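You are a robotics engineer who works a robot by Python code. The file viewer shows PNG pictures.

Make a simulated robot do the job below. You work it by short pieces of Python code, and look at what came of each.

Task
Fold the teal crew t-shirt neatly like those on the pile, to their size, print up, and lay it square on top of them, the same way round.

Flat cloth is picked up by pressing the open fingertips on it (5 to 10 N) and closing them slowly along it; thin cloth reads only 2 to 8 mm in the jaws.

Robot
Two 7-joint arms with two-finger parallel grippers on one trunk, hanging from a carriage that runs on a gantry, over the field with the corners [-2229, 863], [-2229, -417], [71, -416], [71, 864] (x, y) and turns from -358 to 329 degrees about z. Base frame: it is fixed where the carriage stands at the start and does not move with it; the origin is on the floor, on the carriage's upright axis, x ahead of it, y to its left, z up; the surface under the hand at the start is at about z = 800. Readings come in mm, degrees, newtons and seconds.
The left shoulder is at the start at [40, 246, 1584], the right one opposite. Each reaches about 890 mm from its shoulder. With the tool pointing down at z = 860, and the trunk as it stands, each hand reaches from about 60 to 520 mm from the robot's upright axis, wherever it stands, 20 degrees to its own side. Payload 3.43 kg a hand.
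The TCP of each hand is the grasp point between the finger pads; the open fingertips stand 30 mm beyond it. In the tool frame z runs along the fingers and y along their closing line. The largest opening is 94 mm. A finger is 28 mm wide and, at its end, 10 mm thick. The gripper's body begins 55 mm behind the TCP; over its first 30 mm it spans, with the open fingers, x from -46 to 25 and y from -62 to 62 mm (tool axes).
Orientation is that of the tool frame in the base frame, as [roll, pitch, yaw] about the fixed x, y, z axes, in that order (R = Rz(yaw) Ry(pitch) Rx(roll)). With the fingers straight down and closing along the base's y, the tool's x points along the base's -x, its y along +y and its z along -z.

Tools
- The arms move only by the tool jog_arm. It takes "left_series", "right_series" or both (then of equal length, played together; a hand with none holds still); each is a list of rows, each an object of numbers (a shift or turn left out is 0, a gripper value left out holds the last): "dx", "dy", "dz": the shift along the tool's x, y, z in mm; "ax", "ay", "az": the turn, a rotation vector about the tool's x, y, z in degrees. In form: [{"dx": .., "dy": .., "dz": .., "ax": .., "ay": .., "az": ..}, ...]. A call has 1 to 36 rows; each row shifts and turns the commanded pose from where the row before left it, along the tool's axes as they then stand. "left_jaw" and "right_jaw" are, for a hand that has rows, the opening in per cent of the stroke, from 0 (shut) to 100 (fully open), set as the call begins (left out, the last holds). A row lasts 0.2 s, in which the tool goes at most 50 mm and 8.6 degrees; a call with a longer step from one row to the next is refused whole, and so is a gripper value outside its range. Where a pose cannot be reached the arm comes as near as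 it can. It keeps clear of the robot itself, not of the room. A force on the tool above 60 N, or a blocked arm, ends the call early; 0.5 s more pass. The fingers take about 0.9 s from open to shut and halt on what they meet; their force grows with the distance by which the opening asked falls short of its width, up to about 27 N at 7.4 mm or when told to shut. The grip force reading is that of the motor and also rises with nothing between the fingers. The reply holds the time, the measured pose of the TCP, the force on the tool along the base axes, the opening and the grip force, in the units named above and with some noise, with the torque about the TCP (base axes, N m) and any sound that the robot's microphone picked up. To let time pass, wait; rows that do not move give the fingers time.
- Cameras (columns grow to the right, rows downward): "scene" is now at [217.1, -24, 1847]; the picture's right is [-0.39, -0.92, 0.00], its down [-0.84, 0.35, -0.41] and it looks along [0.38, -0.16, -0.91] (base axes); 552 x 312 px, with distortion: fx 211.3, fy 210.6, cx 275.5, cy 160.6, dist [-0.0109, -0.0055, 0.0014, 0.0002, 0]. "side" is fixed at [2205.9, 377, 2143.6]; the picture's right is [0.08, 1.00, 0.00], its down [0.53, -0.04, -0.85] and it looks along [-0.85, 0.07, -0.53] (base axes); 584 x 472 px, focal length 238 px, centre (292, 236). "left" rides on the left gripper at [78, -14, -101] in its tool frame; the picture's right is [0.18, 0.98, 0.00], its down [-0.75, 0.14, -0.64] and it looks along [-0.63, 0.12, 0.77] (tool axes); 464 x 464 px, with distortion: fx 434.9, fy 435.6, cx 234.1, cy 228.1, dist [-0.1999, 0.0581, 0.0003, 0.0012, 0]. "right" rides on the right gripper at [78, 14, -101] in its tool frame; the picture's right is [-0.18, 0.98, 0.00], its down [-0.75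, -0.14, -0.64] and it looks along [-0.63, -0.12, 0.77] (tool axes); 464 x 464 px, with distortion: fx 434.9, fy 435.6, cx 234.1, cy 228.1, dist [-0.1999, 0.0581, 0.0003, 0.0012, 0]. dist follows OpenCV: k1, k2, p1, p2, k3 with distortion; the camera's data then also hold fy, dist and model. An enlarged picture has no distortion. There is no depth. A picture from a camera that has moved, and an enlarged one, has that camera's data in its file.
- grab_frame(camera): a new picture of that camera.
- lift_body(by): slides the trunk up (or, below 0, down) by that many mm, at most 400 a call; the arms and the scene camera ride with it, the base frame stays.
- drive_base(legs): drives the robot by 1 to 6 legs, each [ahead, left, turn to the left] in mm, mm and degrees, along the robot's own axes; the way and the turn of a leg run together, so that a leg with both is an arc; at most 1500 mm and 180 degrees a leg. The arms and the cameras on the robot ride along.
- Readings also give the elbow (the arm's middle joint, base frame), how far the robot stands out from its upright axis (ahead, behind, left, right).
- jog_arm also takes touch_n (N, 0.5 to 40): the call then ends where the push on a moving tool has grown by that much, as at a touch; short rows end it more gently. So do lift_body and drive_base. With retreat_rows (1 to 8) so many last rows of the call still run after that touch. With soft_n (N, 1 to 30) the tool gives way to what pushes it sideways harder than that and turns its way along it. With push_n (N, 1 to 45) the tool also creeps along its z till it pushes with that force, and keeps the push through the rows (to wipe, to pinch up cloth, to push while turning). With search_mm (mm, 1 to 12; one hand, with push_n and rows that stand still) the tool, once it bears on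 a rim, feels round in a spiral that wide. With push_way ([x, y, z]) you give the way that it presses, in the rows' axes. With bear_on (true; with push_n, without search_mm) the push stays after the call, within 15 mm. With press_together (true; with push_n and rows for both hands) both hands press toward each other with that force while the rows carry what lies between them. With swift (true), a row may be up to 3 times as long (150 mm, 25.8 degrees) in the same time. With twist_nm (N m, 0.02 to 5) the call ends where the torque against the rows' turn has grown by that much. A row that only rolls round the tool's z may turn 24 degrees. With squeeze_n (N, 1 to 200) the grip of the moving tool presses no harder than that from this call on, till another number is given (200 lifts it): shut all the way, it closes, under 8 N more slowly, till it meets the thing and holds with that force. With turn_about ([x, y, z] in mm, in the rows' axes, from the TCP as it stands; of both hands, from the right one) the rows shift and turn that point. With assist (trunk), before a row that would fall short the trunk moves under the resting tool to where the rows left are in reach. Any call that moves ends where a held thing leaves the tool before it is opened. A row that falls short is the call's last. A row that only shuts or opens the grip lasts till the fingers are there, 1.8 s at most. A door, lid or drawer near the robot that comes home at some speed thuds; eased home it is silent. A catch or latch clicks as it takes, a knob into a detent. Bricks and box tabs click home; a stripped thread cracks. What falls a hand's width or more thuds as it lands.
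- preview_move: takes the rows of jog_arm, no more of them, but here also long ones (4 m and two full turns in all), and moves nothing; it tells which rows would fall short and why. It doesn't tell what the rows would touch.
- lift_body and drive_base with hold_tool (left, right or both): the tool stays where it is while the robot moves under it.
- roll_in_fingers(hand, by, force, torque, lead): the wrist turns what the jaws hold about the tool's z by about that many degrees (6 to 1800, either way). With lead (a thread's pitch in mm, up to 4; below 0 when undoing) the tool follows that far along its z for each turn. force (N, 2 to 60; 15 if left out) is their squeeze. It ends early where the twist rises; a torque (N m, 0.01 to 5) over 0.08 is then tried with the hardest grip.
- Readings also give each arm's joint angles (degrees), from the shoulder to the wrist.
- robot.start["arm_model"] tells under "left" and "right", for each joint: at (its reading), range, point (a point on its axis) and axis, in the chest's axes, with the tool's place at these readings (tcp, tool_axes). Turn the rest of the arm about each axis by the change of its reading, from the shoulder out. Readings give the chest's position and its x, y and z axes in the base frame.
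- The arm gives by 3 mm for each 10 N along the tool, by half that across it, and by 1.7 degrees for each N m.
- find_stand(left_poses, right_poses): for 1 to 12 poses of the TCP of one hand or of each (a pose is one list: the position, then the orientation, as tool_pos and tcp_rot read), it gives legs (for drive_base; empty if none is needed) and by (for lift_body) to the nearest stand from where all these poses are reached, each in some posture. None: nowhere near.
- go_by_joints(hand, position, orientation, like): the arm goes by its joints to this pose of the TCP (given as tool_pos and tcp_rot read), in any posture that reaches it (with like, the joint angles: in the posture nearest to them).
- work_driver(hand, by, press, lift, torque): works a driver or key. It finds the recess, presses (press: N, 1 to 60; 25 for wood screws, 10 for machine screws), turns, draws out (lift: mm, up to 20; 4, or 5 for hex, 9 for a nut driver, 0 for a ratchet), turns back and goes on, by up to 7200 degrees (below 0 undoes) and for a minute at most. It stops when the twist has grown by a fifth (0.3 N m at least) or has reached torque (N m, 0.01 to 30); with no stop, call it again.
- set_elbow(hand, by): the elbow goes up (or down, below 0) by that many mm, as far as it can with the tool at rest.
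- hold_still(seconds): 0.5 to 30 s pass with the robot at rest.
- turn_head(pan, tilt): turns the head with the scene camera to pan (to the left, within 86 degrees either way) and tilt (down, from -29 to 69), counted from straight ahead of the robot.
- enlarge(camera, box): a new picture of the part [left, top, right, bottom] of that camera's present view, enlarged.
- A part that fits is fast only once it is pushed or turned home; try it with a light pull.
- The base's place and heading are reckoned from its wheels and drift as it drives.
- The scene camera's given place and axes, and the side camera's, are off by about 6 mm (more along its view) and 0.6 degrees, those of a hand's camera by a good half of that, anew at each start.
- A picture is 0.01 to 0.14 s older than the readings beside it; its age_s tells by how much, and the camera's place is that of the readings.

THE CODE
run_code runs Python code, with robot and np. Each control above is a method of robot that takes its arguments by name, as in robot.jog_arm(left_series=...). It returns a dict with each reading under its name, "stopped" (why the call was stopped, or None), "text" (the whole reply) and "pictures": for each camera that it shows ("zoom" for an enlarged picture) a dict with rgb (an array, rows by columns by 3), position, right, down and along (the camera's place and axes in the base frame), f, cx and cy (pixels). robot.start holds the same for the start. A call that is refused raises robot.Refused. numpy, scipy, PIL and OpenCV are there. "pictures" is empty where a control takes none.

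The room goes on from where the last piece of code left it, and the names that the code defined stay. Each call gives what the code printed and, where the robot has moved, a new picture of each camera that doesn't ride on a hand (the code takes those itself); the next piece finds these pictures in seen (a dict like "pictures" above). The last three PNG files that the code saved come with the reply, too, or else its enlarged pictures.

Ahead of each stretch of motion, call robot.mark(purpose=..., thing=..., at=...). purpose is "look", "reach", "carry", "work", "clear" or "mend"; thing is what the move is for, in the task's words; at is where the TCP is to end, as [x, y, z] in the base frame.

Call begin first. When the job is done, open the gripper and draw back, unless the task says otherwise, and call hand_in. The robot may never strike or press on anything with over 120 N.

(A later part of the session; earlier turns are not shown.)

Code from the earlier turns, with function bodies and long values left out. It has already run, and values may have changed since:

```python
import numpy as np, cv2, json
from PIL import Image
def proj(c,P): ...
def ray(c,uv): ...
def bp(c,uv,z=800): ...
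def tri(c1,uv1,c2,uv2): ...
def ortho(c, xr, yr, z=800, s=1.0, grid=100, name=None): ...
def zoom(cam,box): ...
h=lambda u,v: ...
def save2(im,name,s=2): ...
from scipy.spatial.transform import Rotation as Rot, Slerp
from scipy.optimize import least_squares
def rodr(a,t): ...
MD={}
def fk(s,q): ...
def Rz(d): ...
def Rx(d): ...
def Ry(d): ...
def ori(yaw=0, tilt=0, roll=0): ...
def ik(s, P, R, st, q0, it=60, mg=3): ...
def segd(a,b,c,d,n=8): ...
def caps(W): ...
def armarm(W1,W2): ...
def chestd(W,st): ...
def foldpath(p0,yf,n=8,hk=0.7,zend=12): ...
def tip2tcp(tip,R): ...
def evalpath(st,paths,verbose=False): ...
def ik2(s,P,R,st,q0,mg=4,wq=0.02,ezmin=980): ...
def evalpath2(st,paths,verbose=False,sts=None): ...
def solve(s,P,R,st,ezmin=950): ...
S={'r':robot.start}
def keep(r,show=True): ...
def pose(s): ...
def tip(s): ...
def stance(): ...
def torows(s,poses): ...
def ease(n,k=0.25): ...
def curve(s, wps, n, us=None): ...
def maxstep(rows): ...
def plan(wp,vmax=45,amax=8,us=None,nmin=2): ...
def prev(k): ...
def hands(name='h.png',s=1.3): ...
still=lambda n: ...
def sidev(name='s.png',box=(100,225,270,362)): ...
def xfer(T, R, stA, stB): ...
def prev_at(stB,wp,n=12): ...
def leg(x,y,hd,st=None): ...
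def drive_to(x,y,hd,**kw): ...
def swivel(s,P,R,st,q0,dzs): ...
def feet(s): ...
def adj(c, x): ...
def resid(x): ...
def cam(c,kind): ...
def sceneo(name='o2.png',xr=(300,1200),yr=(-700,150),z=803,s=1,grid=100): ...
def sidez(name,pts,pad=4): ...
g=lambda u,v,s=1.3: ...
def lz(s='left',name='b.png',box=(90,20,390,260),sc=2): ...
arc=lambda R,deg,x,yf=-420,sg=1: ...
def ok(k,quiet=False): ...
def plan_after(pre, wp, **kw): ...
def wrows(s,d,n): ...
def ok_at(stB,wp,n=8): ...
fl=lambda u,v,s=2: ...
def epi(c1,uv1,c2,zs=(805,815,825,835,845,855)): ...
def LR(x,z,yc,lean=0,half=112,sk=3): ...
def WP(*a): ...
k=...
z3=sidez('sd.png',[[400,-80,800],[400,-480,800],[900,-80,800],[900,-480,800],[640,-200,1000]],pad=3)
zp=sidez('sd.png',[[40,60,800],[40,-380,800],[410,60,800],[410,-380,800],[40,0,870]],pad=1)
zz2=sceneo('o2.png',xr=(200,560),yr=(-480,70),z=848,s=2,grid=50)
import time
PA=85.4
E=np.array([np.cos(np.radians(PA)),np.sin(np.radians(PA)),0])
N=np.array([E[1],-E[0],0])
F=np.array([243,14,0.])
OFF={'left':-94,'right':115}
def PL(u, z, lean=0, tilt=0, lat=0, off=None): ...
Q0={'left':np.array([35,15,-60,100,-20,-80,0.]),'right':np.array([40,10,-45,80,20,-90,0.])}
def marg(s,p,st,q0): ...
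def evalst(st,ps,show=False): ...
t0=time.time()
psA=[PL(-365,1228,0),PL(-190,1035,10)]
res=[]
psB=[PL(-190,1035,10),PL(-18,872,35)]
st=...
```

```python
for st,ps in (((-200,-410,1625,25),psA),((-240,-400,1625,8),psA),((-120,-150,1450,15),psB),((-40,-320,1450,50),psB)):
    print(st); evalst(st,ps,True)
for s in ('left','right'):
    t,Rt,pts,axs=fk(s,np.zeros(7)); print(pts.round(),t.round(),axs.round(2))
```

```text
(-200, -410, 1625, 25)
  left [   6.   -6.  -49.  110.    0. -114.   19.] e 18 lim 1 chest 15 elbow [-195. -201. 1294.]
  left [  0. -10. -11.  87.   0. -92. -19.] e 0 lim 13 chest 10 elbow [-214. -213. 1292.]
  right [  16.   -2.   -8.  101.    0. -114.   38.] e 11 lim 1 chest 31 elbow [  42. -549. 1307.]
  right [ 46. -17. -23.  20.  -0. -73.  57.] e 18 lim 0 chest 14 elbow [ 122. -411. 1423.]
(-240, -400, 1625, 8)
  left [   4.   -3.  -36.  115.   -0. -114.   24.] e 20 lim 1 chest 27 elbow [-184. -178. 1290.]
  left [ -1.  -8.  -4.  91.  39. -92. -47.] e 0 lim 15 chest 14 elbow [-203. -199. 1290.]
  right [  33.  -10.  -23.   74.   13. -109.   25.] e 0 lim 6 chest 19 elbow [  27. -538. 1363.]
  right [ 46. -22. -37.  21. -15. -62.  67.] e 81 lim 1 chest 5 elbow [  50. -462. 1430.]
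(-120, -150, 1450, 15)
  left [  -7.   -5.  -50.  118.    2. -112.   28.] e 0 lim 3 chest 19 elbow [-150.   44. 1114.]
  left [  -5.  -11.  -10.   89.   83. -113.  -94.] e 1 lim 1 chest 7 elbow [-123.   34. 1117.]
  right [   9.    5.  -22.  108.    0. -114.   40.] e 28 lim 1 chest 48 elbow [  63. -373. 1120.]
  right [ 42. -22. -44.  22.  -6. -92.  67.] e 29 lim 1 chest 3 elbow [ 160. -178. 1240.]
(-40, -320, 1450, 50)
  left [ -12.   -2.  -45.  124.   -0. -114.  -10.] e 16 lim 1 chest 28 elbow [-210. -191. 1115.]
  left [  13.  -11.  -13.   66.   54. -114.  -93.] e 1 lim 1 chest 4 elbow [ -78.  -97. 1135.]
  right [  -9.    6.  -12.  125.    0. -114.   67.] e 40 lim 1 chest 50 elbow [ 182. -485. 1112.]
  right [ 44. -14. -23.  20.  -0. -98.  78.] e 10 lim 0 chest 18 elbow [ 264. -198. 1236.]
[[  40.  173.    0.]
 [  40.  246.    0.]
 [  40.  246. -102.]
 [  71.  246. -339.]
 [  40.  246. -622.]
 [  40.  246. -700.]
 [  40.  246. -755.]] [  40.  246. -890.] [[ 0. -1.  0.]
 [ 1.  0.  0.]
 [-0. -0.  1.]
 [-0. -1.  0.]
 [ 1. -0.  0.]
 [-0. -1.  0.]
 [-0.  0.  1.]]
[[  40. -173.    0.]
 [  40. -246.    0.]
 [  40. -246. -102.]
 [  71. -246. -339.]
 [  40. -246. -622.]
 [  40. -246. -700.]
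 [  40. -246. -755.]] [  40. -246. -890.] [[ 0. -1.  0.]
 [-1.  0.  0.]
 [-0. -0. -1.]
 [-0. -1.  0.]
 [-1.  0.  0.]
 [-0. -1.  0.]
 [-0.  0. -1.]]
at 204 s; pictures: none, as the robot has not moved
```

```python
def feas(s,p,st,j3s=range(-110,21,10),mg=4):
    # which upper-arm turns (J3) give this pose within limits and clear of the chest
    P=tip2tcp(*p); C=Rz(st[3]); pc=C.T@(P-np.array(st[:3])); Rc=C.T@p[1]; rg=MD[s]['rg']
    wr=pc-190*Rc[:,2]; sh=np.array([40,246 if s=='left' else -246,0]); d=np.linalg.norm(wr-sh)
    if d>692: return d,[]
    out=[]; q=None
    for j3 in j3s:
        def f(x):
            t,Rt,pts,_=fk(s,np.r_[x[0],x[1],j3,x[2],0,0,0]); return pts[5]-wr
        x0=np.array([40,20,80.]) if q is None else q[[0,1,3]]
        x=least_squares(f,x0,bounds=([-90,-89,8],[180,89,170]),max_nfev=20,xtol=1e-3).x
        q=np.r_[x[0],x[1],j3,x[2],0,0,0]; t,R0_,pts,axs=fk(s,q)
        if np.linalg.norm(pts[5]-wr)>3: continue
        B=np.stack([axs[4],axs[5],axs[6]],1); sg=np.linalg.det(B); 
        M=B.T@(Rc@R0_.T)@B
        a=Rot.from_matrix(M).as_euler('XYZ',degrees=True)*np.sign(sg)
        cands=[a,np.array([a[0]+180,180-a[1],a[2]+180])]
        for c in cands:
            c=(c+180)%360-180; qq=np.r_[q[:4],c]; lm=np.minimum(qq-rg[:,0],rg[:,1]-qq).min()
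            if lm>=mg:
                t,Rt,pts,_=fk(s,qq); W=(C@np.vstack([pts,t]).T).T+np.array(st[:3]); cd=chestd(W,st)
                if cd>=12: out.append((j3,qq.round(),W[3].round(),round(cd),round(np.linalg.norm(t-pc))))
    return d,out
def rep(st,ps):
    print('stand',st)
    for s in ('left','right'):
        for p in ps:
            d,o=feas(s,p[s],st); print('  ',s,p[s][0].round(),'d',round(d),[a[0] for a in o], (o[-1][1:] if o else ''))
t0=time.time()
rep((-200,-410,1625,20),[PL(-365,1228),PL(-275,1120),PL(-190,1035)])
rep((-120,-150,1450,15),[PL(-190,1035),PL(-100,945),PL(-18,868)])
print(time.time()-t0)
```

```text
stand (-200, -410, 1625, 20)
   left [ 120. -342. 1228.] d 444 [-110] (array([  81.,   13., -110.,  112.,  -73.,  -16.,  163.]), array([  47.,   -5., 1561.]), 73, 93)
   left [ 127. -253. 1120.] d 478 [-110, -100, -90, -40, -30] (array([  -3.,   -3.,  -30.,  105.,  -19., -104.,   23.]), array([-227., -195., 1287.]), 25, 25)
   left [ 134. -168. 1035.] d 531 [-110, -100, -90, -80, -70, -60, -50, -20] (array([ -2.,   0., -20.,  92., -71., -90.,  66.]), array([-227., -168., 1285.]), 37, 91)
   right [ 328. -359. 1228.] d 518 [] 
   right [ 336. -269. 1120.] d 617 [-100, -90, -80, -70, -30, -20] (array([ 26.,  -9., -20.,  67.,  16., -95.,  30.]), array([  65., -510., 1339.]), 19, 22)
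   right [ 342. -185. 1035.] d 714 [] 
stand (-120, -150, 1450, 15)
   left [ 134. -168. 1035.] d 432 [] 
   left [141. -78. 945.] d 441 [-110, -100, -60, -50, -40] (array([ -13.,   -1.,  -40.,  113.,  -34., -106.,   53.]), array([-189.,   62., 1115.]), 32, 46)
   left [148.   4. 868.] d 475 [-110, -100, -90, -80, -70, -60, -30] (array([-14.,   5., -30., 105., -70., -92.,  81.]), array([-201.,  100., 1114.]), 49, 90)
   right [ 342. -185. 1035.] d 453 [] 
   right [350. -95. 945.] d 544 [-90, -80, -30, -20] (array([  11.,   -7.,  -20.,   89.,  -14., -101.,   54.]), array([  57., -305., 1126.]), 16, 18)
   right [356. -13. 868.] d 635 [-110, -100, -90, -80, -70, -60, -50, -40] (array([ 26.,  -5., -40.,  61., -64., -76., 122.]), array([ 132., -289., 1157.]), 27, 83)
0.6471779346466064
at 204 s; pictures: none, as the robot has not moved
```

```python
def feas(s,p,st,j3s=range(10,-121,-10),mg=3):
    P=tip2tcp(*p); C=Rz(st[3]); pc=C.T@(P-np.array(st[:3])); Rc=C.T@p[1]; rg=MD[s]['rg']
    wr=pc-190*Rc[:,2]; sh=np.array([40,246 if s=='left' else -246,0]); d=np.linalg.norm(wr-sh)
    if d>700: return d,[]
    out=[]; x=np.array([20,0,90,0,-95,0.])
    for j3 in j3s:
        def f(x):
            t,Rt,_,_=fk(s,np.r_[x[:2],j3,x[2:]]); return np.r_[pc-t,200*Rot.from_matrix(Rc@Rt.T).as_rotvec()]
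        best=None
        for x0 in (x,np.array([50,15,90,-50,-50,60.]),np.array([40,15,90,50,-90,-40.])):
            r=least_squares(f,x0,method='lm',max_nfev=120,xtol=1e-4)
            if r.cost>2: continue
            qq=np.r_[r.x[:2],j3,r.x[2:]]; qq=(qq+180)%360-180; lm=np.minimum(qq-rg[:,0],rg[:,1]-qq).min()
            if best is None or lm>best[0]: best=(lm,qq,r.x)
            if lm>=mg: break
        if best is None: continue
        lm,qq,x=best
        if lm>=mg:
            t,Rt,pts,_=fk(s,qq); W=(C@np.vstack([pts,t]).T).T+np.array(st[:3]); cd=chestd(W,st)
            if cd>=10: out.append((j3,qq.round(),W[3].round(),round(cd)))
    return d,out
t0=time.time()
rep((-200,-410,1625,20),[PL(-365,1228),PL(-275,1120),PL(-190,1035)])
rep((-120,-150,1450,15),[PL(-190,1035),PL(-100,945),PL(-18,868)])
print(time.time()-t0)
```

```text
stand (-200, -410, 1625, 20)
   left [ 120. -342. 1228.] d 444 [] 
   left [ 127. -253. 1120.] d 478 [-20, -30, -40, -50, -60, -100, -110, -120] (array([  82.,   11., -120.,  100.,  -60.,  -13.,  153.]), array([  53.,  -18., 1561.]), 69)
   left [ 134. -168. 1035.] d 531 [-10, -60, -70, -80, -90, -100, -110, -120] (array([  71.,   20., -120.,   87.,  -53.,  -16.,  132.]), array([   9.,   24., 1504.]), 81)
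   right [ 328. -359. 1228.] d 518 [] 
   right [ 336. -269. 1120.] d 617 [-10, -20, -30, -60, -70, -80, -90, -100, -110] (array([  76.,    3., -110.,   53.,  -65.,    1.,  167.]), array([ 226., -505., 1535.]), 57)
   right [ 342. -185. 1035.] d 714 [] 
stand (-120, -150, 1450, 15)
   left [ 134. -168. 1035.] d 432 [-120] (array([ 101.,  -17., -120.,  111.,  -55.,   -2., -165.]), array([ 190.,   60., 1495.]), 27)
   left [141. -78. 945.] d 441 [-30, -40, -50, -60, -70, -80] (array([  18.,   13.,  -80.,  107.,   71., -111.,   -9.]), array([ -52.,  174., 1132.]), 63)
   left [148.   4. 868.] d 475 [-20, -30, -40, -50, -80, -90, -100, -110, -120] (array([  67.,   18., -120.,  101.,  -57.,  -28.,  151.]), array([ 123.,  253., 1309.]), 77)
   right [ 342. -185. 1035.] d 453 [] 
   right [350. -95. 945.] d 544 [-20, -30, -40, -90] (array([ 65.,  17., -90.,  77., -77., -22., 168.]), array([ 291., -365., 1308.]), 75)
   right [356. -13. 868.] d 635 [-30, -40, -50, -60, -70, -80, -90, -100, -110] (array([  66.,   -5., -110.,   46.,  -61.,   -6.,  164.]), array([ 258., -241., 1305.]), 41)
4.163442850112915
at 204 s; pictures: none, as the robot has not moved
```

```python
Q0={'left':np.array([5,0,-35,105,0,-100,0.]),'right':np.array([20,0,-25,85,10,-100,30.])}
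LN=lambda a,b:{'left':a,'right':b}
pS=PL(-365,1205,LN(20,-20),LN(10,5)); pM=PL(-195,1055,LN(15,-20),LN(8,8)); pQ=PL(-100,965,LN(12,-15),LN(4,8)); pE=PL(-15,868,LN(10,-8),LN(0,8))
t0=time.time(); res=[]
for x in (-240,-200,-160,-120):
  for y in (-412,-370):
   for hd in (5,15,25,35):
    st=(x,y,1625,hd); res.append((round(float(evalst(st,[pS,pM])),1),st))
print(sorted(res,reverse=True)[:6],time.time()-t0)
res=[]
for x in (-200,-160,-120,-80,-30):
  for y,hd in ((-80,0),(-130,5),(-150,15),(-200,15),(-200,25),(-260,30),(-260,40),(-330,45),(-380,55)):
   for z in (1420,1480):
    st=(x,y,z,hd); res.append((round(float(evalst(st,[pM,pQ,pE])),1),st))
print(sorted(res,reverse=True)[:10],time.time()-t0)
```

```text
[(7.6, (-240, -370, 1625, 15)), (5.1, (-200, -370, 1625, 25)), (4.1, (-240, -412, 1625, 25)), (2.3, (-200, -412, 1625, 35)), (2.2, (-240, -370, 1625, 25)), (1.3, (-160, -370, 1625, 35))] 3.5502984523773193
[(8.4, (-30, -150, 1480, 15)), (8.4, (-30, -200, 1480, 25)), (8.3, (-80, -150, 1480, 15)), (8.3, (-80, -200, 1480, 25)), (8.3, (-80, -260, 1480, 30)), (8.3, (-120, -200, 1480, 25)), (8.3, (-160, -200, 1480, 25)), (8.3, (-160, -260, 1480, 30)), (8.2, (-30, -130, 1480, 5)), (8.2, (-30, -260, 1480, 30))] 20.64138102531433
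at 204 s; pictures: none, as the robot has not moved
```

```python
res=[]
for x in (-80,-40,0,40):
  for y,hd in ((-80,0),(-130,10),(-150,20),(-200,20),(-200,30),(-260,35),(-260,45),(-330,50)):
   for z in (1625,1560):
    st=(x,y,z,hd); res.append((round(float(evalst(st,[pM,pQ,pE])),1),st))
print(sorted(res,reverse=True)[:14])
print([r for r in sorted(res,reverse=True) if r[1][2]==1625][:5])
print('A'); evalst((-240,-370,1625,15),[pS,pM],True)
b=[r for r in sorted(res,reverse=True) if r[1][2]==1625][0][1]; print(b); evalst(b,[pM,pQ,pE],True)
print('B'); evalst((-100,-200,1490,25),[pM,pQ,pE],True)
```

```text
[(9.0, (40, -200, 1560, 30)), (8.5, (40, -260, 1560, 45)), (8.5, (-40, -260, 1560, 45)), (8.5, (-80, -200, 1625, 30)), (8.4, (40, -260, 1625, 45)), (8.4, (-80, -260, 1625, 45)), (8.3, (40, -80, 1625, 0)), (8.3, (40, -200, 1625, 30)), (8.3, (40, -260, 1625, 35)), (8.3, (40, -260, 1560, 35)), (8.3, (40, -330, 1560, 50)), (8.3, (0, -150, 1625, 20)), (8.3, (0, -200, 1560, 20)), (8.3, (0, -260, 1560, 45))]
[(8.5, (-80, -200, 1625, 30)), (8.4, (40, -260, 1625, 45)), (8.4, (-80, -260, 1625, 45)), (8.3, (40, -80, 1625, 0)), (8.3, (40, -200, 1625, 30))]
A
  left [   3.   -6.  -46.  110.   54. -104.  -24.] e 0 lim 11 chest 16 elbow [-211. -165. 1292.]
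  left [  4.  -8.   7.  86. -76. -81.  51.] e 0 lim 8 chest 16 elbow [-202. -151. 1292.]
  right [  21.   -8.  -10.   90.   57. -103.  -23.] e 0 lim 12 chest 18 elbow [  -9. -511. 1322.]
  right [ 31. -12. -15.  46. -17. -59.  55.] e 0 lim 11 chest 15 elbow [  32. -474. 1357.]
(-80, -200, 1625, 30)
  left [-21.   0. -44. 105.   2. -80.   5.] e 0 lim 23 chest 33 elbow [-244.  -35. 1301.]
  left [-17.  -3. -26.  90.  -8. -74.  -2.] e 0 lim 20 chest 26 elbow [-214.  -31. 1294.]
  left [ -4.  -3. -18.  63. -12. -63.  -6.] e 0 lim 20 chest 27 elbow [-147.   12. 1286.]
  right [-19.  -8.  13. 109. -40. -70.  60.] e 0 lim 15 chest 17 elbow [ -13. -398. 1297.]
  right [ -6.   2. -15.  83.  -8. -60.  58.] e 0 lim 25 chest 43 elbow [  77. -399. 1285.]
  right [ 23.  -7. -33.  30.  -3. -42.  71.] e 0 lim 10 chest 18 elbow [ 181. -266. 1327.]
B
  left [ -15.    1.  -49.  123.    6. -101.   13.] e 0 lim 14 chest 35 elbow [-220.   -5. 1157.]
  left [-20.  -3. -29. 114.   2. -94.  -5.] e 0 lim 20 chest 25 elbow [-233.  -28. 1163.]
  left [-14.  -6. -13.  96.  -3. -86. -15.] e 0 lim 17 chest 18 elbow [-198.  -23. 1157.]
  right [-11.  -7.  -7. 124.  32. -97.   4.] e 0 lim 16 chest 17 elbow [ -11. -379. 1155.]
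  right [ -4.  -7. -17. 101.  22. -82.  24.] e 0 lim 16 chest 17 elbow [  26. -359. 1153.]
  right [ 13.  -6. -28.  67.   6. -70.  53.] e 0 lim 17 chest 17 elbow [ 109. -317. 1169.]
at 204 s; pictures: none, as the robot has not moved
```

```python
robot.mark(purpose='reach',thing='fold end of the folded teal t-shirt',at=[445,-306,875])
keep(robot.lift_body(by=120),show=False)
def G(x,z,lean=42,yl=-202,yr=-411,dxr=2):
    R=Ry(-lean)@ori(-90); return {'left':([x,yl,z],R),'right':([x+dxr,yr,z],R)}
for wps in ([G(620,935,35,-186,-412),G(490,888),G(467,852)],[G(600,925,25,-186,-412),G(490,888,38),G(467,852)]):
    k=plan(WP(*wps),vmax=40)
    if ok(k):
        keep(robot.jog_arm(**k,left_jaw=48,right_jaw=48)); break
z3=sidez('sd.png',[[380,-120,800],[380,-480,800],[650,-120,800],[650,-480,800],[400,-200,980]],pad=3)
hands('h0.png')
```

```text
rows 13 every row is in reach
stopped: None t 209.7 base [63.9, -279.2, 0.0] chest [65.7, -278.1, 1423.4]
  left tip [ 467.3 -202.   853. ] rot [138.0, 0.4, 90.0] F [1.4, 1.4, 0.5] w 44.5 g 0.1 q [ 21.  29. -91.  99.  49. -61. -44.] el [217.0, 103.0, 1132.0]
  right tip [ 468.4 -411.5  852.8] rot [137.9, 0.1, 90.0] F [-0.2, -0.4, -0.4] w 45.1 g 0.1 q [-24.   2. -24. 104.  27. -37.  84.] el [-7.0, -521.0, 1102.0]
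at 210 s; pictures: scene, side, sd.png, h0.png
```

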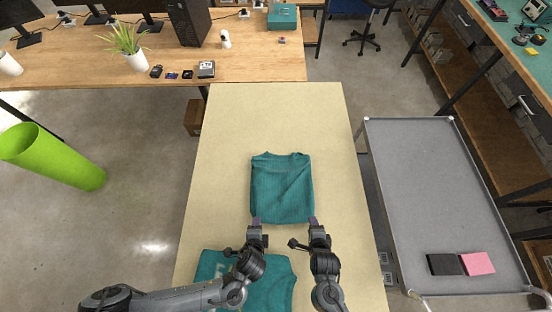

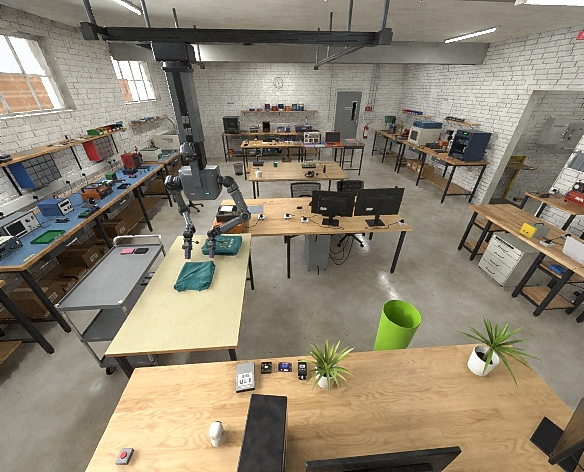

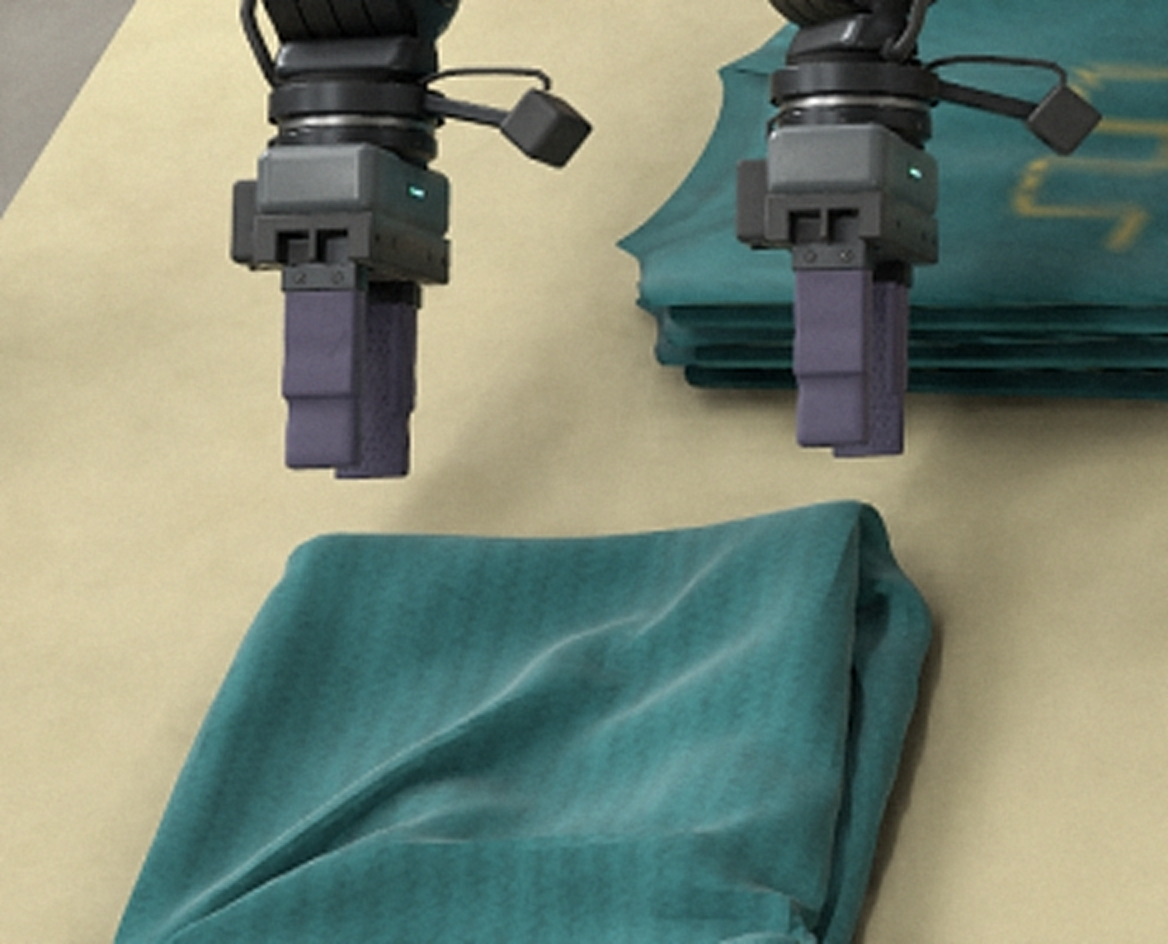

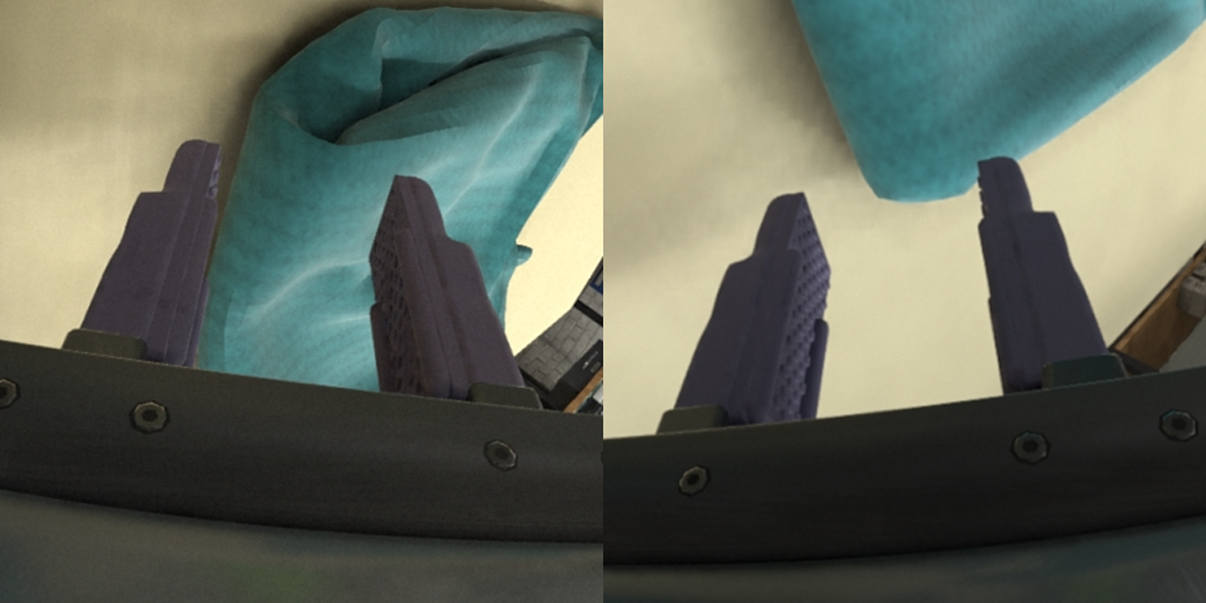

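```python
def xzgrid(c,y,xs=range(460,561,10),zs=range(800,861,10),s=2):
    im=cv2.resize(c['rgb'],None,fx=s,fy=s,interpolation=cv2.INTER_CUBIC); ov=im.copy()
    P=lambda pts:((proj(c,pts)+.5)*s-.5).astype(np.int32)
    for x in xs:
        p=P([[x,y,z] for z in zs]); cv2.polylines(ov,[p],False,(255,255,0),1); 
        if x%20==0: cv2.putText(ov,str(x),tuple(int(v) for v in p[0]+[-14,-4]),cv2.FONT_HERSHEY_SIMPLEX,0.45,(255,0,0),1)
    for z in zs:
        p=P([[x,y,z] for x in xs]); cv2.polylines(ov,[p],False,(255,255,0),1); cv2.putText(ov,str(z),tuple(int(v) for v in p[0]+[-30,4]),cv2.FONT_HERSHEY_SIMPLEX,0.45,(255,0,0),1)
    return cv2.addWeighted(im,0.4,ov,0.6,0)
L,R_=hands('h0.png')
Image.fromarray(np.hstack([xzgrid(L,-195)[:560,150:800],xzgrid(R_,-418)[:560,150:800]])).save('g.png')
zz2=sceneo('o2.png',xr=(420,880),yr=(-480,-120),z=818,s=2.4,grid=50)
print(tri(L,[(275/1.3,115/1.3)],z3,[h(878,510)]),tri(L,[(335/1.3,143/1.3)],z3,[h(860,505)]))
```

```text
(array([ 478.38710747, -192.56838924,  826.98623987]), np.float64(6.997095430244297)) (array([ 491.53887822, -196.29212006,  840.44659844]), np.float64(4.710289147234114))
at 210 s; pictures: h0.png, g.png, o2.png
```

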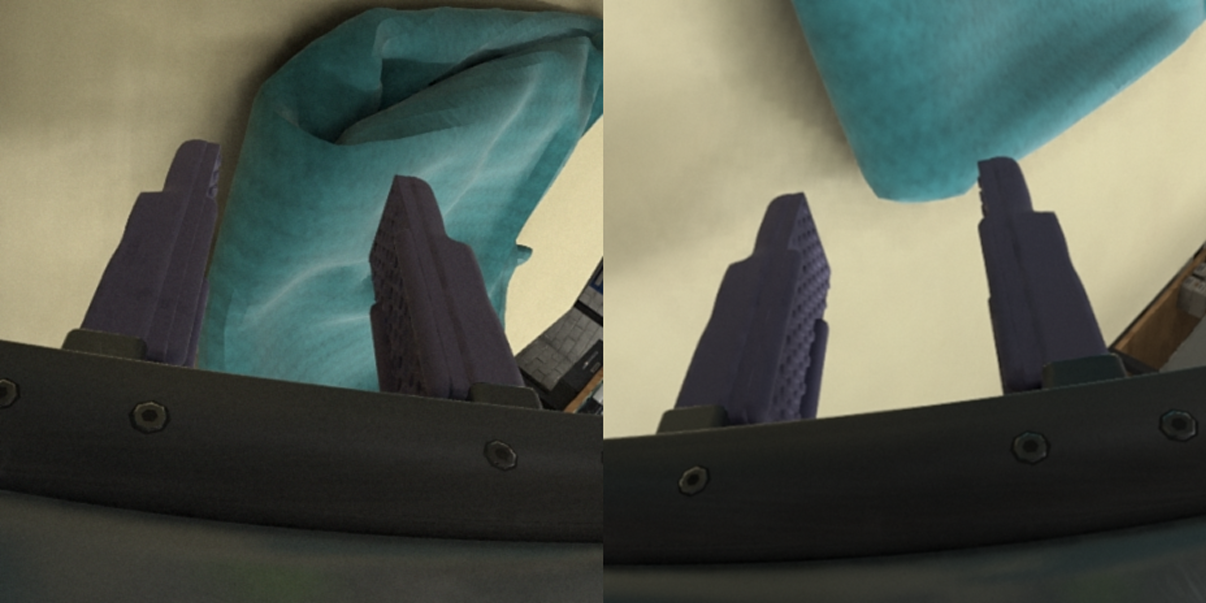

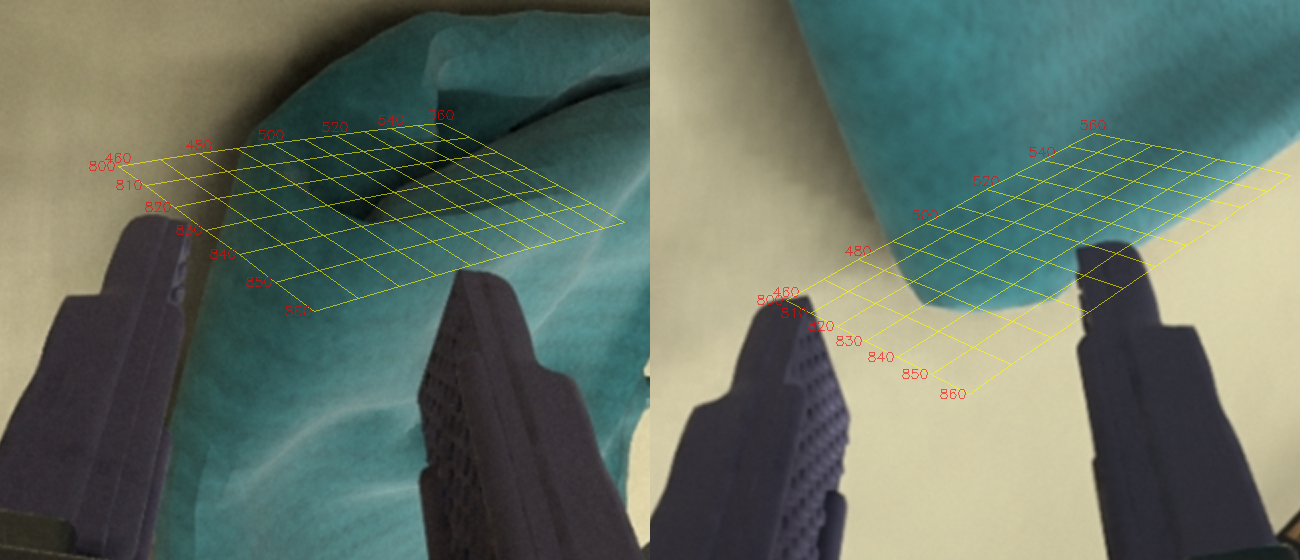

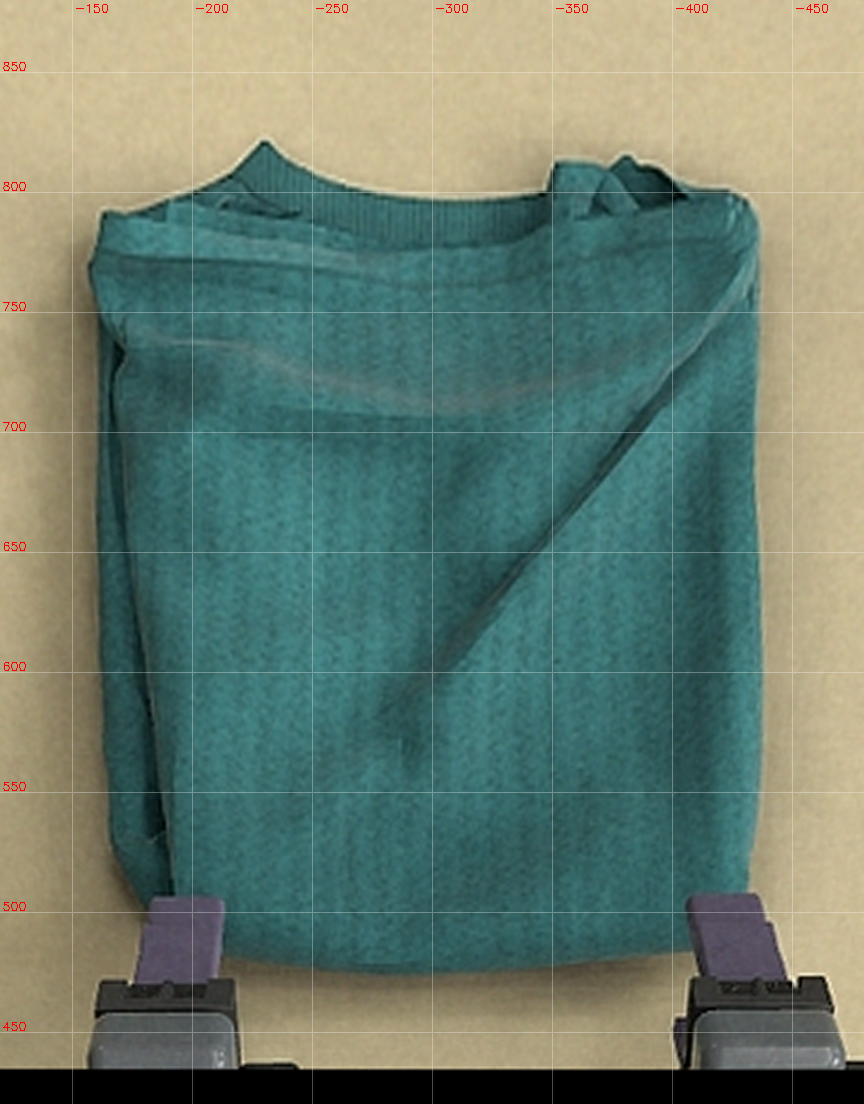

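```python
robot.mark(purpose='reach',thing='fold end of the folded teal t-shirt',at=[478,-306,832])
k=plan(WP(G(483,822.5,yl=-203,yr=-409,dxr=1)),vmax=12)
if ok(k): keep(robot.jog_arm(**k),show=False)
k={s+'_series':still(2)+wrows(s,[8.0,0,-7.0],7) for s in ('left','right')}
if ok(k): keep(robot.jog_arm(**k,left_jaw=26,right_jaw=26,squeeze_n=7))
z3=sidez('sd.png',[[380,-120,800],[380,-480,800],[650,-120,800],[650,-480,800],[400,-200,980]],pad=3)
L,R_=hands('h0.png')
```

```text
rows 4 every row is in reach
rows 9 every row is in reach
stopped: None t 218.2 base [63.8, -279.2, 0.0] chest [65.6, -278.1, 1423.4]
  left tip [ 490.8 -202.   815.3] rot [137.9, -0.1, 90.1] F [-0.7, -0.8, 0.4] w 24.8 g 0.0 q [ 19.  26. -86.  89.  39. -56. -38.] el [213.0, 87.0, 1123.0]
  right tip [ 491.9 -409.   815.5] rot [137.9, 0.1, 90.0] F [-0.6, 0.8, 1.9] w 24.0 g 0.0 q [-19.  -0. -22.  95.  23. -33.  88.] el [22.1, -512.0, 1094.0]
at 218 s; pictures: scene, side, sd.png, h0.png
```

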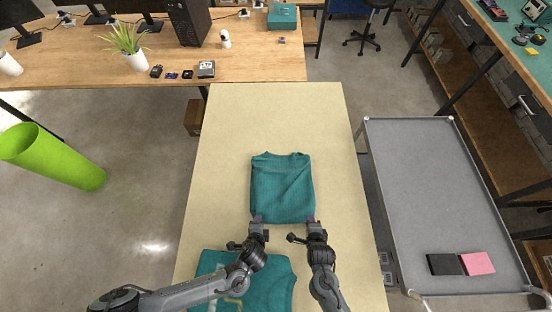

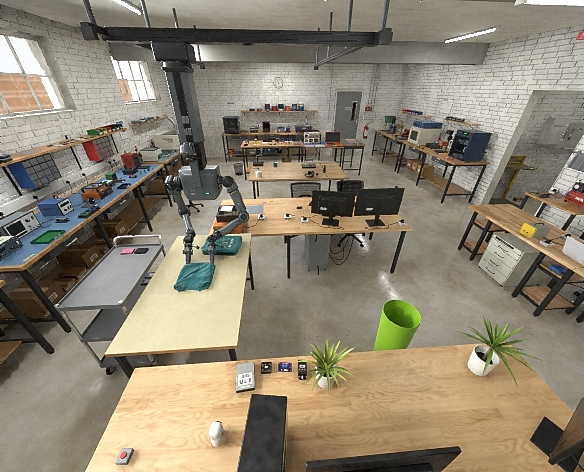

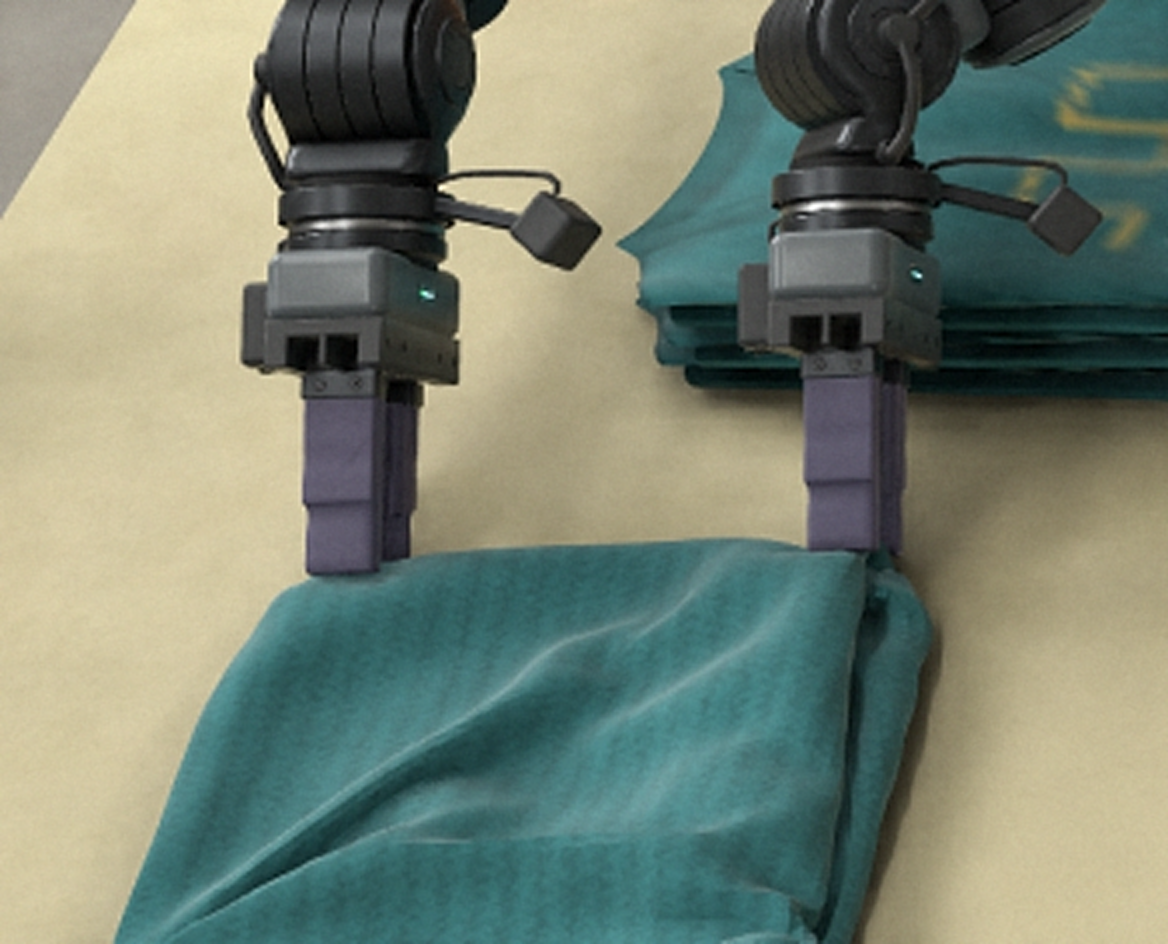

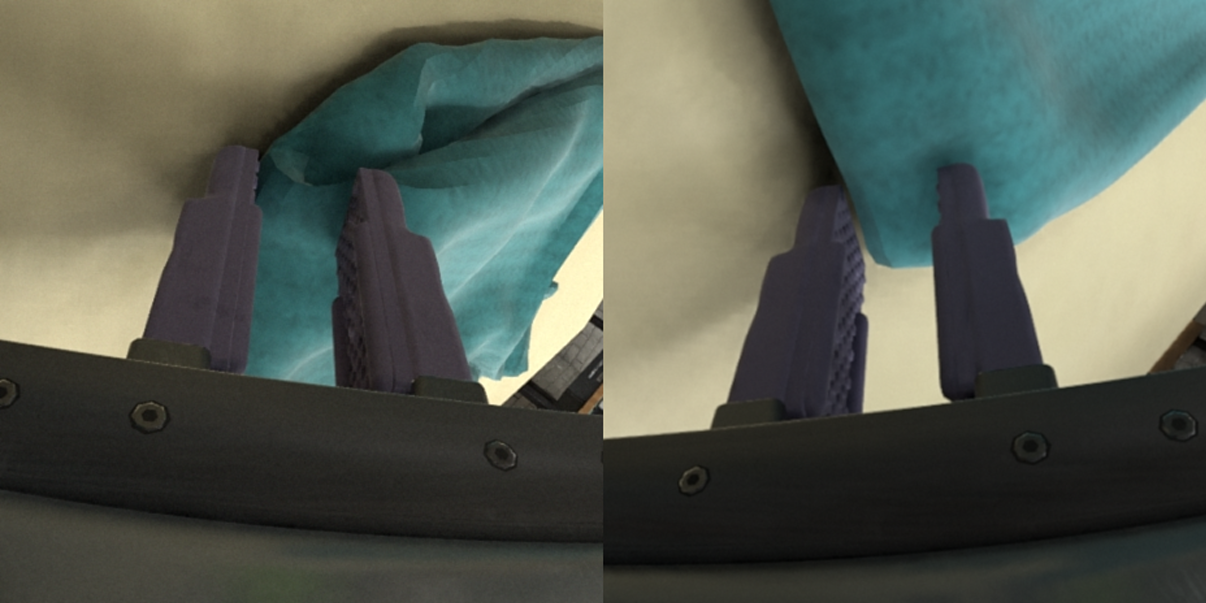

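```python
k={s+'_series':still(1)+wrows(s,[10.5,0,-6.5],6)+still(2) for s in ('left','right')}
if ok(k): keep(robot.jog_arm(**k,left_jaw=0,right_jaw=0,squeeze_n=7))
z3=sidez('sd.png',[[380,-120,800],[380,-480,800],[650,-120,800],[650,-480,800],[400,-200,980]],pad=3)
a=zoom('left',[110,40,330,280]); b=zoom('right',[100,40,320,280])
save2(np.hstack([a['rgb'],b['rgb']]),'hz.png',1.3)
zz2=sceneo('o2.png',xr=(420,880),yr=(-480,-120),z=812,s=2.4,grid=50)
```

```text
rows 9 every row is in reach
stopped: None t 222.0 base [63.8, -279.2, 0.0] chest [65.7, -278.2, 1423.4]
  left tip [ 501.7 -202.7  809.2] rot [137.8, 0.0, 90.0] F [-1.9, -1.5, 1.7] w 6.1 g 9.1 q [ 19.  25. -84.  87.  36. -54. -37.] el [214.0, 82.0, 1122.0]
  right tip [ 503.  -408.7  810.4] rot [138.1, -0.1, 90.0] F [-1.9, 0.4, 3.9] w 6.5 g 10.4 q [-17.  -1. -21.  92.  22. -33.  88.] el [33.0, -509.0, 1091.0]
at 225 s; pictures: scene, side, sd.png, hz.png, o2.png
```

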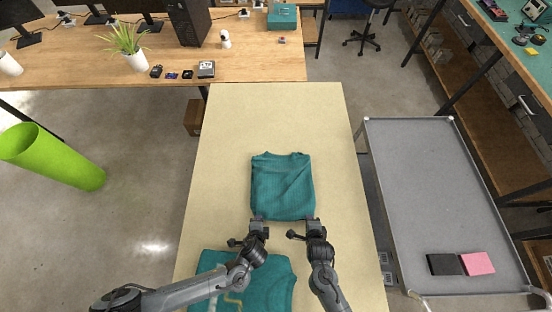

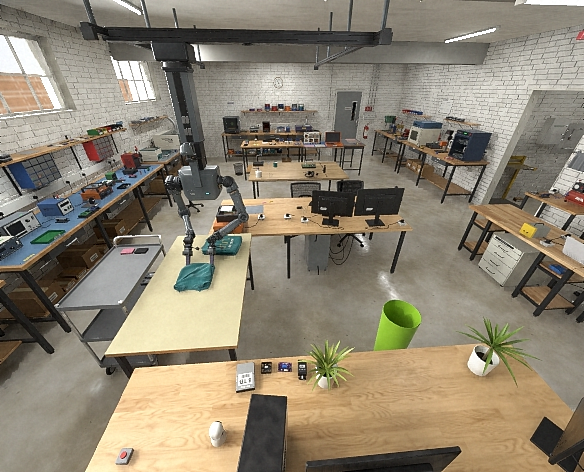

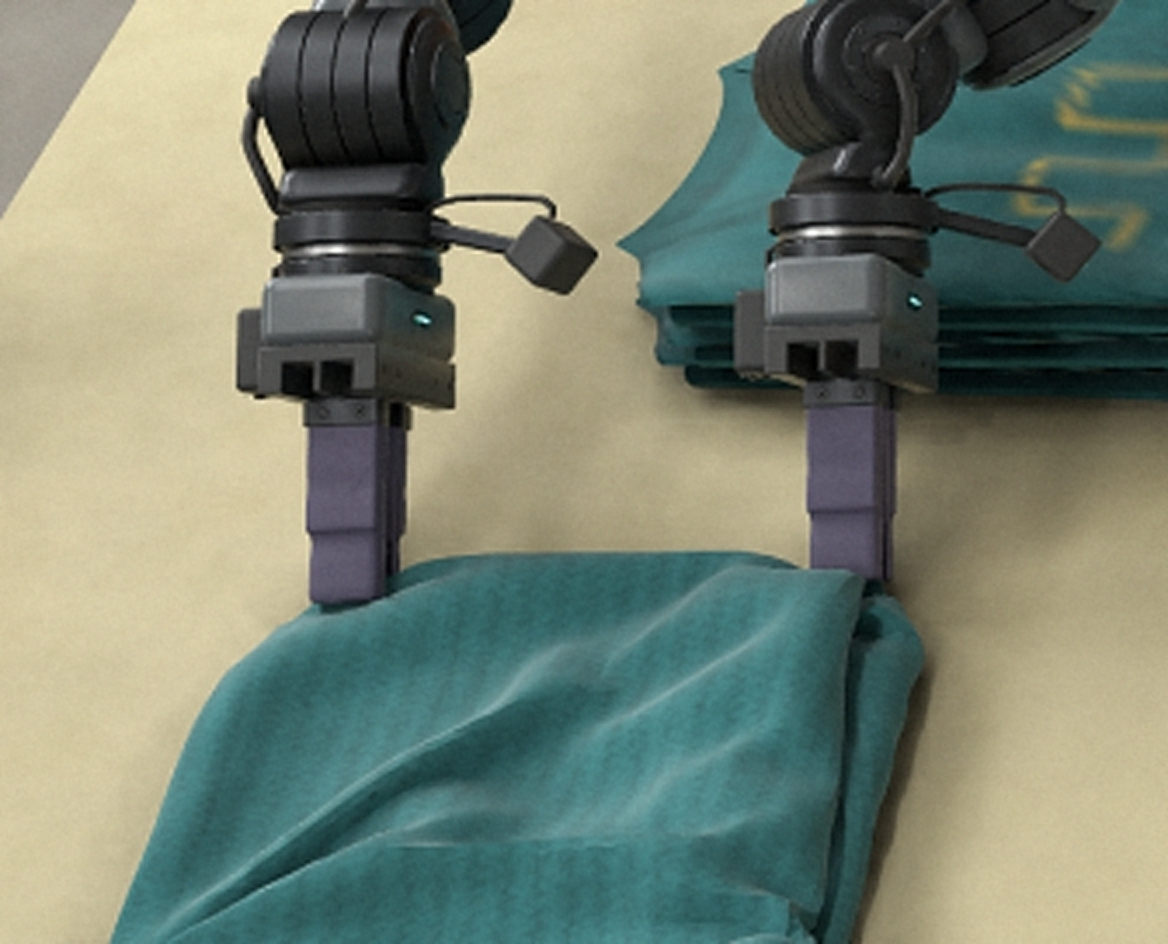

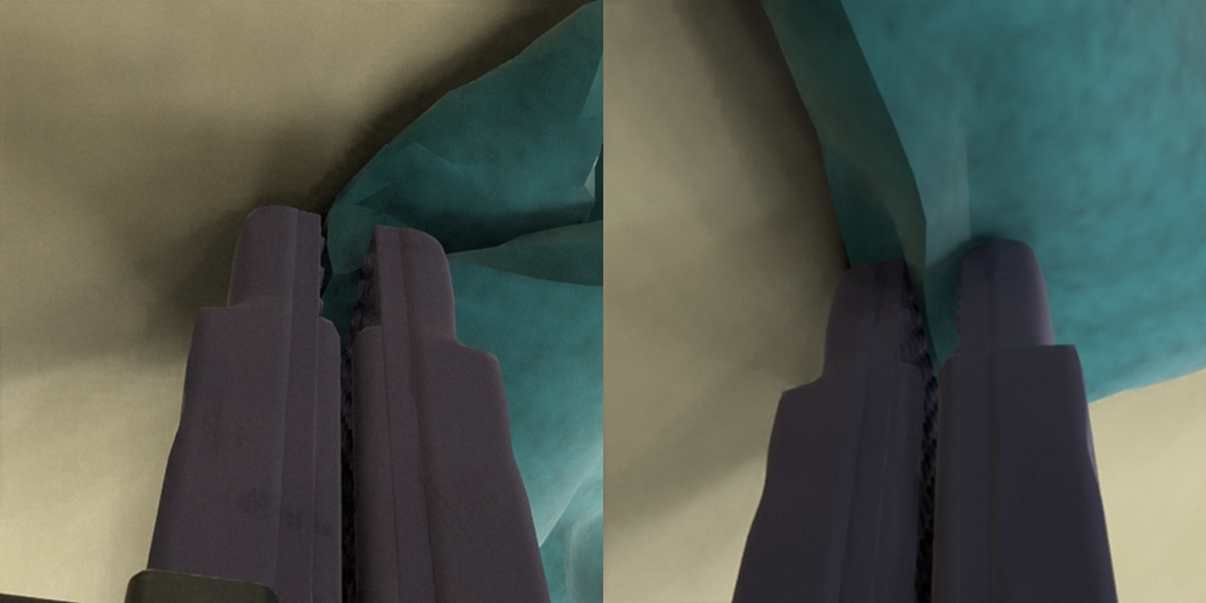

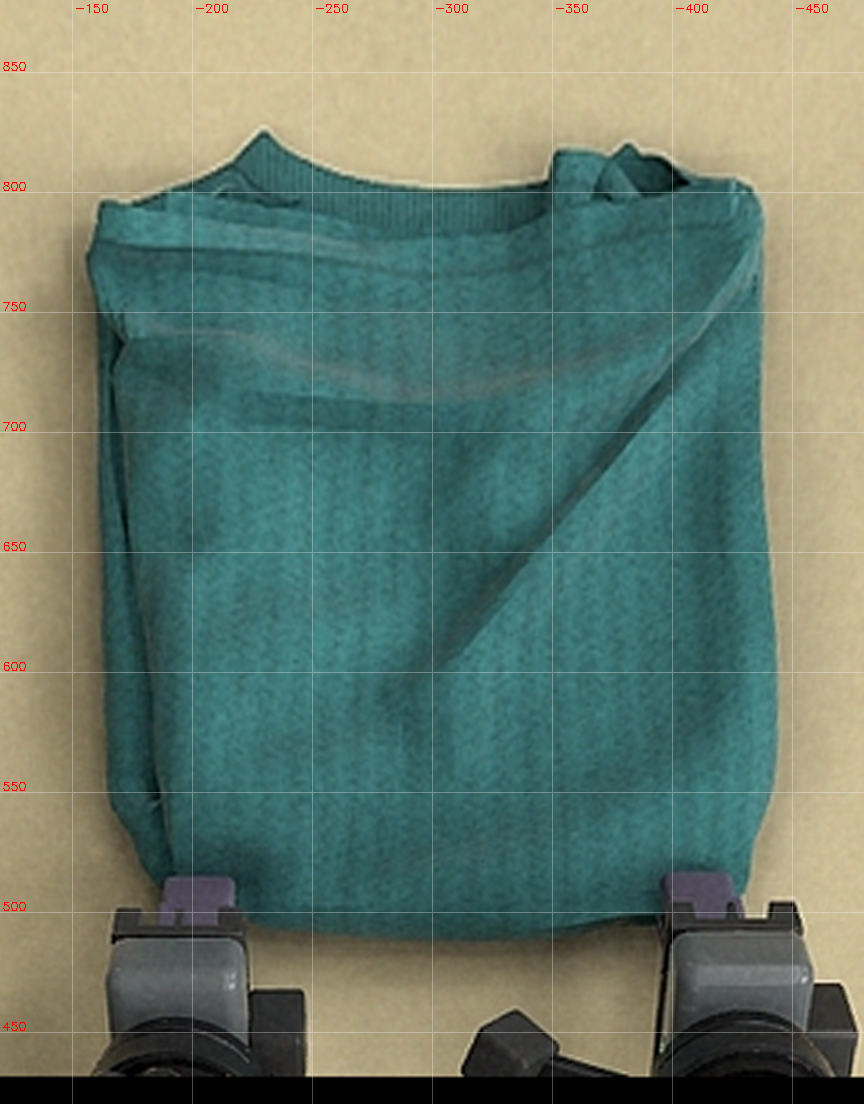

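```python
robot.mark(purpose='carry',thing='folded teal t-shirt',at=[490,-306,915])
k=plan_after({'left':still(3),'right':still(3)},WP(G(506,890,30,yl=-201,yr=-410,dxr=1)),vmax=16,amax=4)
if ok(k): keep(robot.jog_arm(**k,left_jaw=0,right_jaw=0,squeeze_n=25))
z3=sidez('sd.png',[[400,-120,800],[400,-480,800],[850,-120,800],[850,-480,800],[480,-200,1020]],pad=3)
a=zoom('left',[110,40,330,280]); b=zoom('right',[100,40,320,280])
save2(np.hstack([a['rgb'],b['rgb']]),'hz.png',1.3)
```

```text
rows 10 every row is in reach
stopped: None t 228.0 base [63.8, -279.2, 0.0] chest [65.5, -278.2, 1422.9]
  left tip [ 506.3 -201.1  889.5] rot [150.0, -0.3, 90.2] F [1.0, -0.9, 0.1] w 4.4 g 26.5 q [ 12.  26. -59. 104.  10. -73. -37.] el [188.0, 91.0, 1117.0]
  right tip [ 506.5 -409.7  888.8] rot [149.8, 0.1, 90.1] F [0.9, 1.1, -1.4] w 6.1 g 10.1 q [-12.   0. -25. 106.  36. -61.  76.] el [62.0, -514.0, 1086.0]
at 229 s; pictures: scene, side, sd.png, hz.png
```

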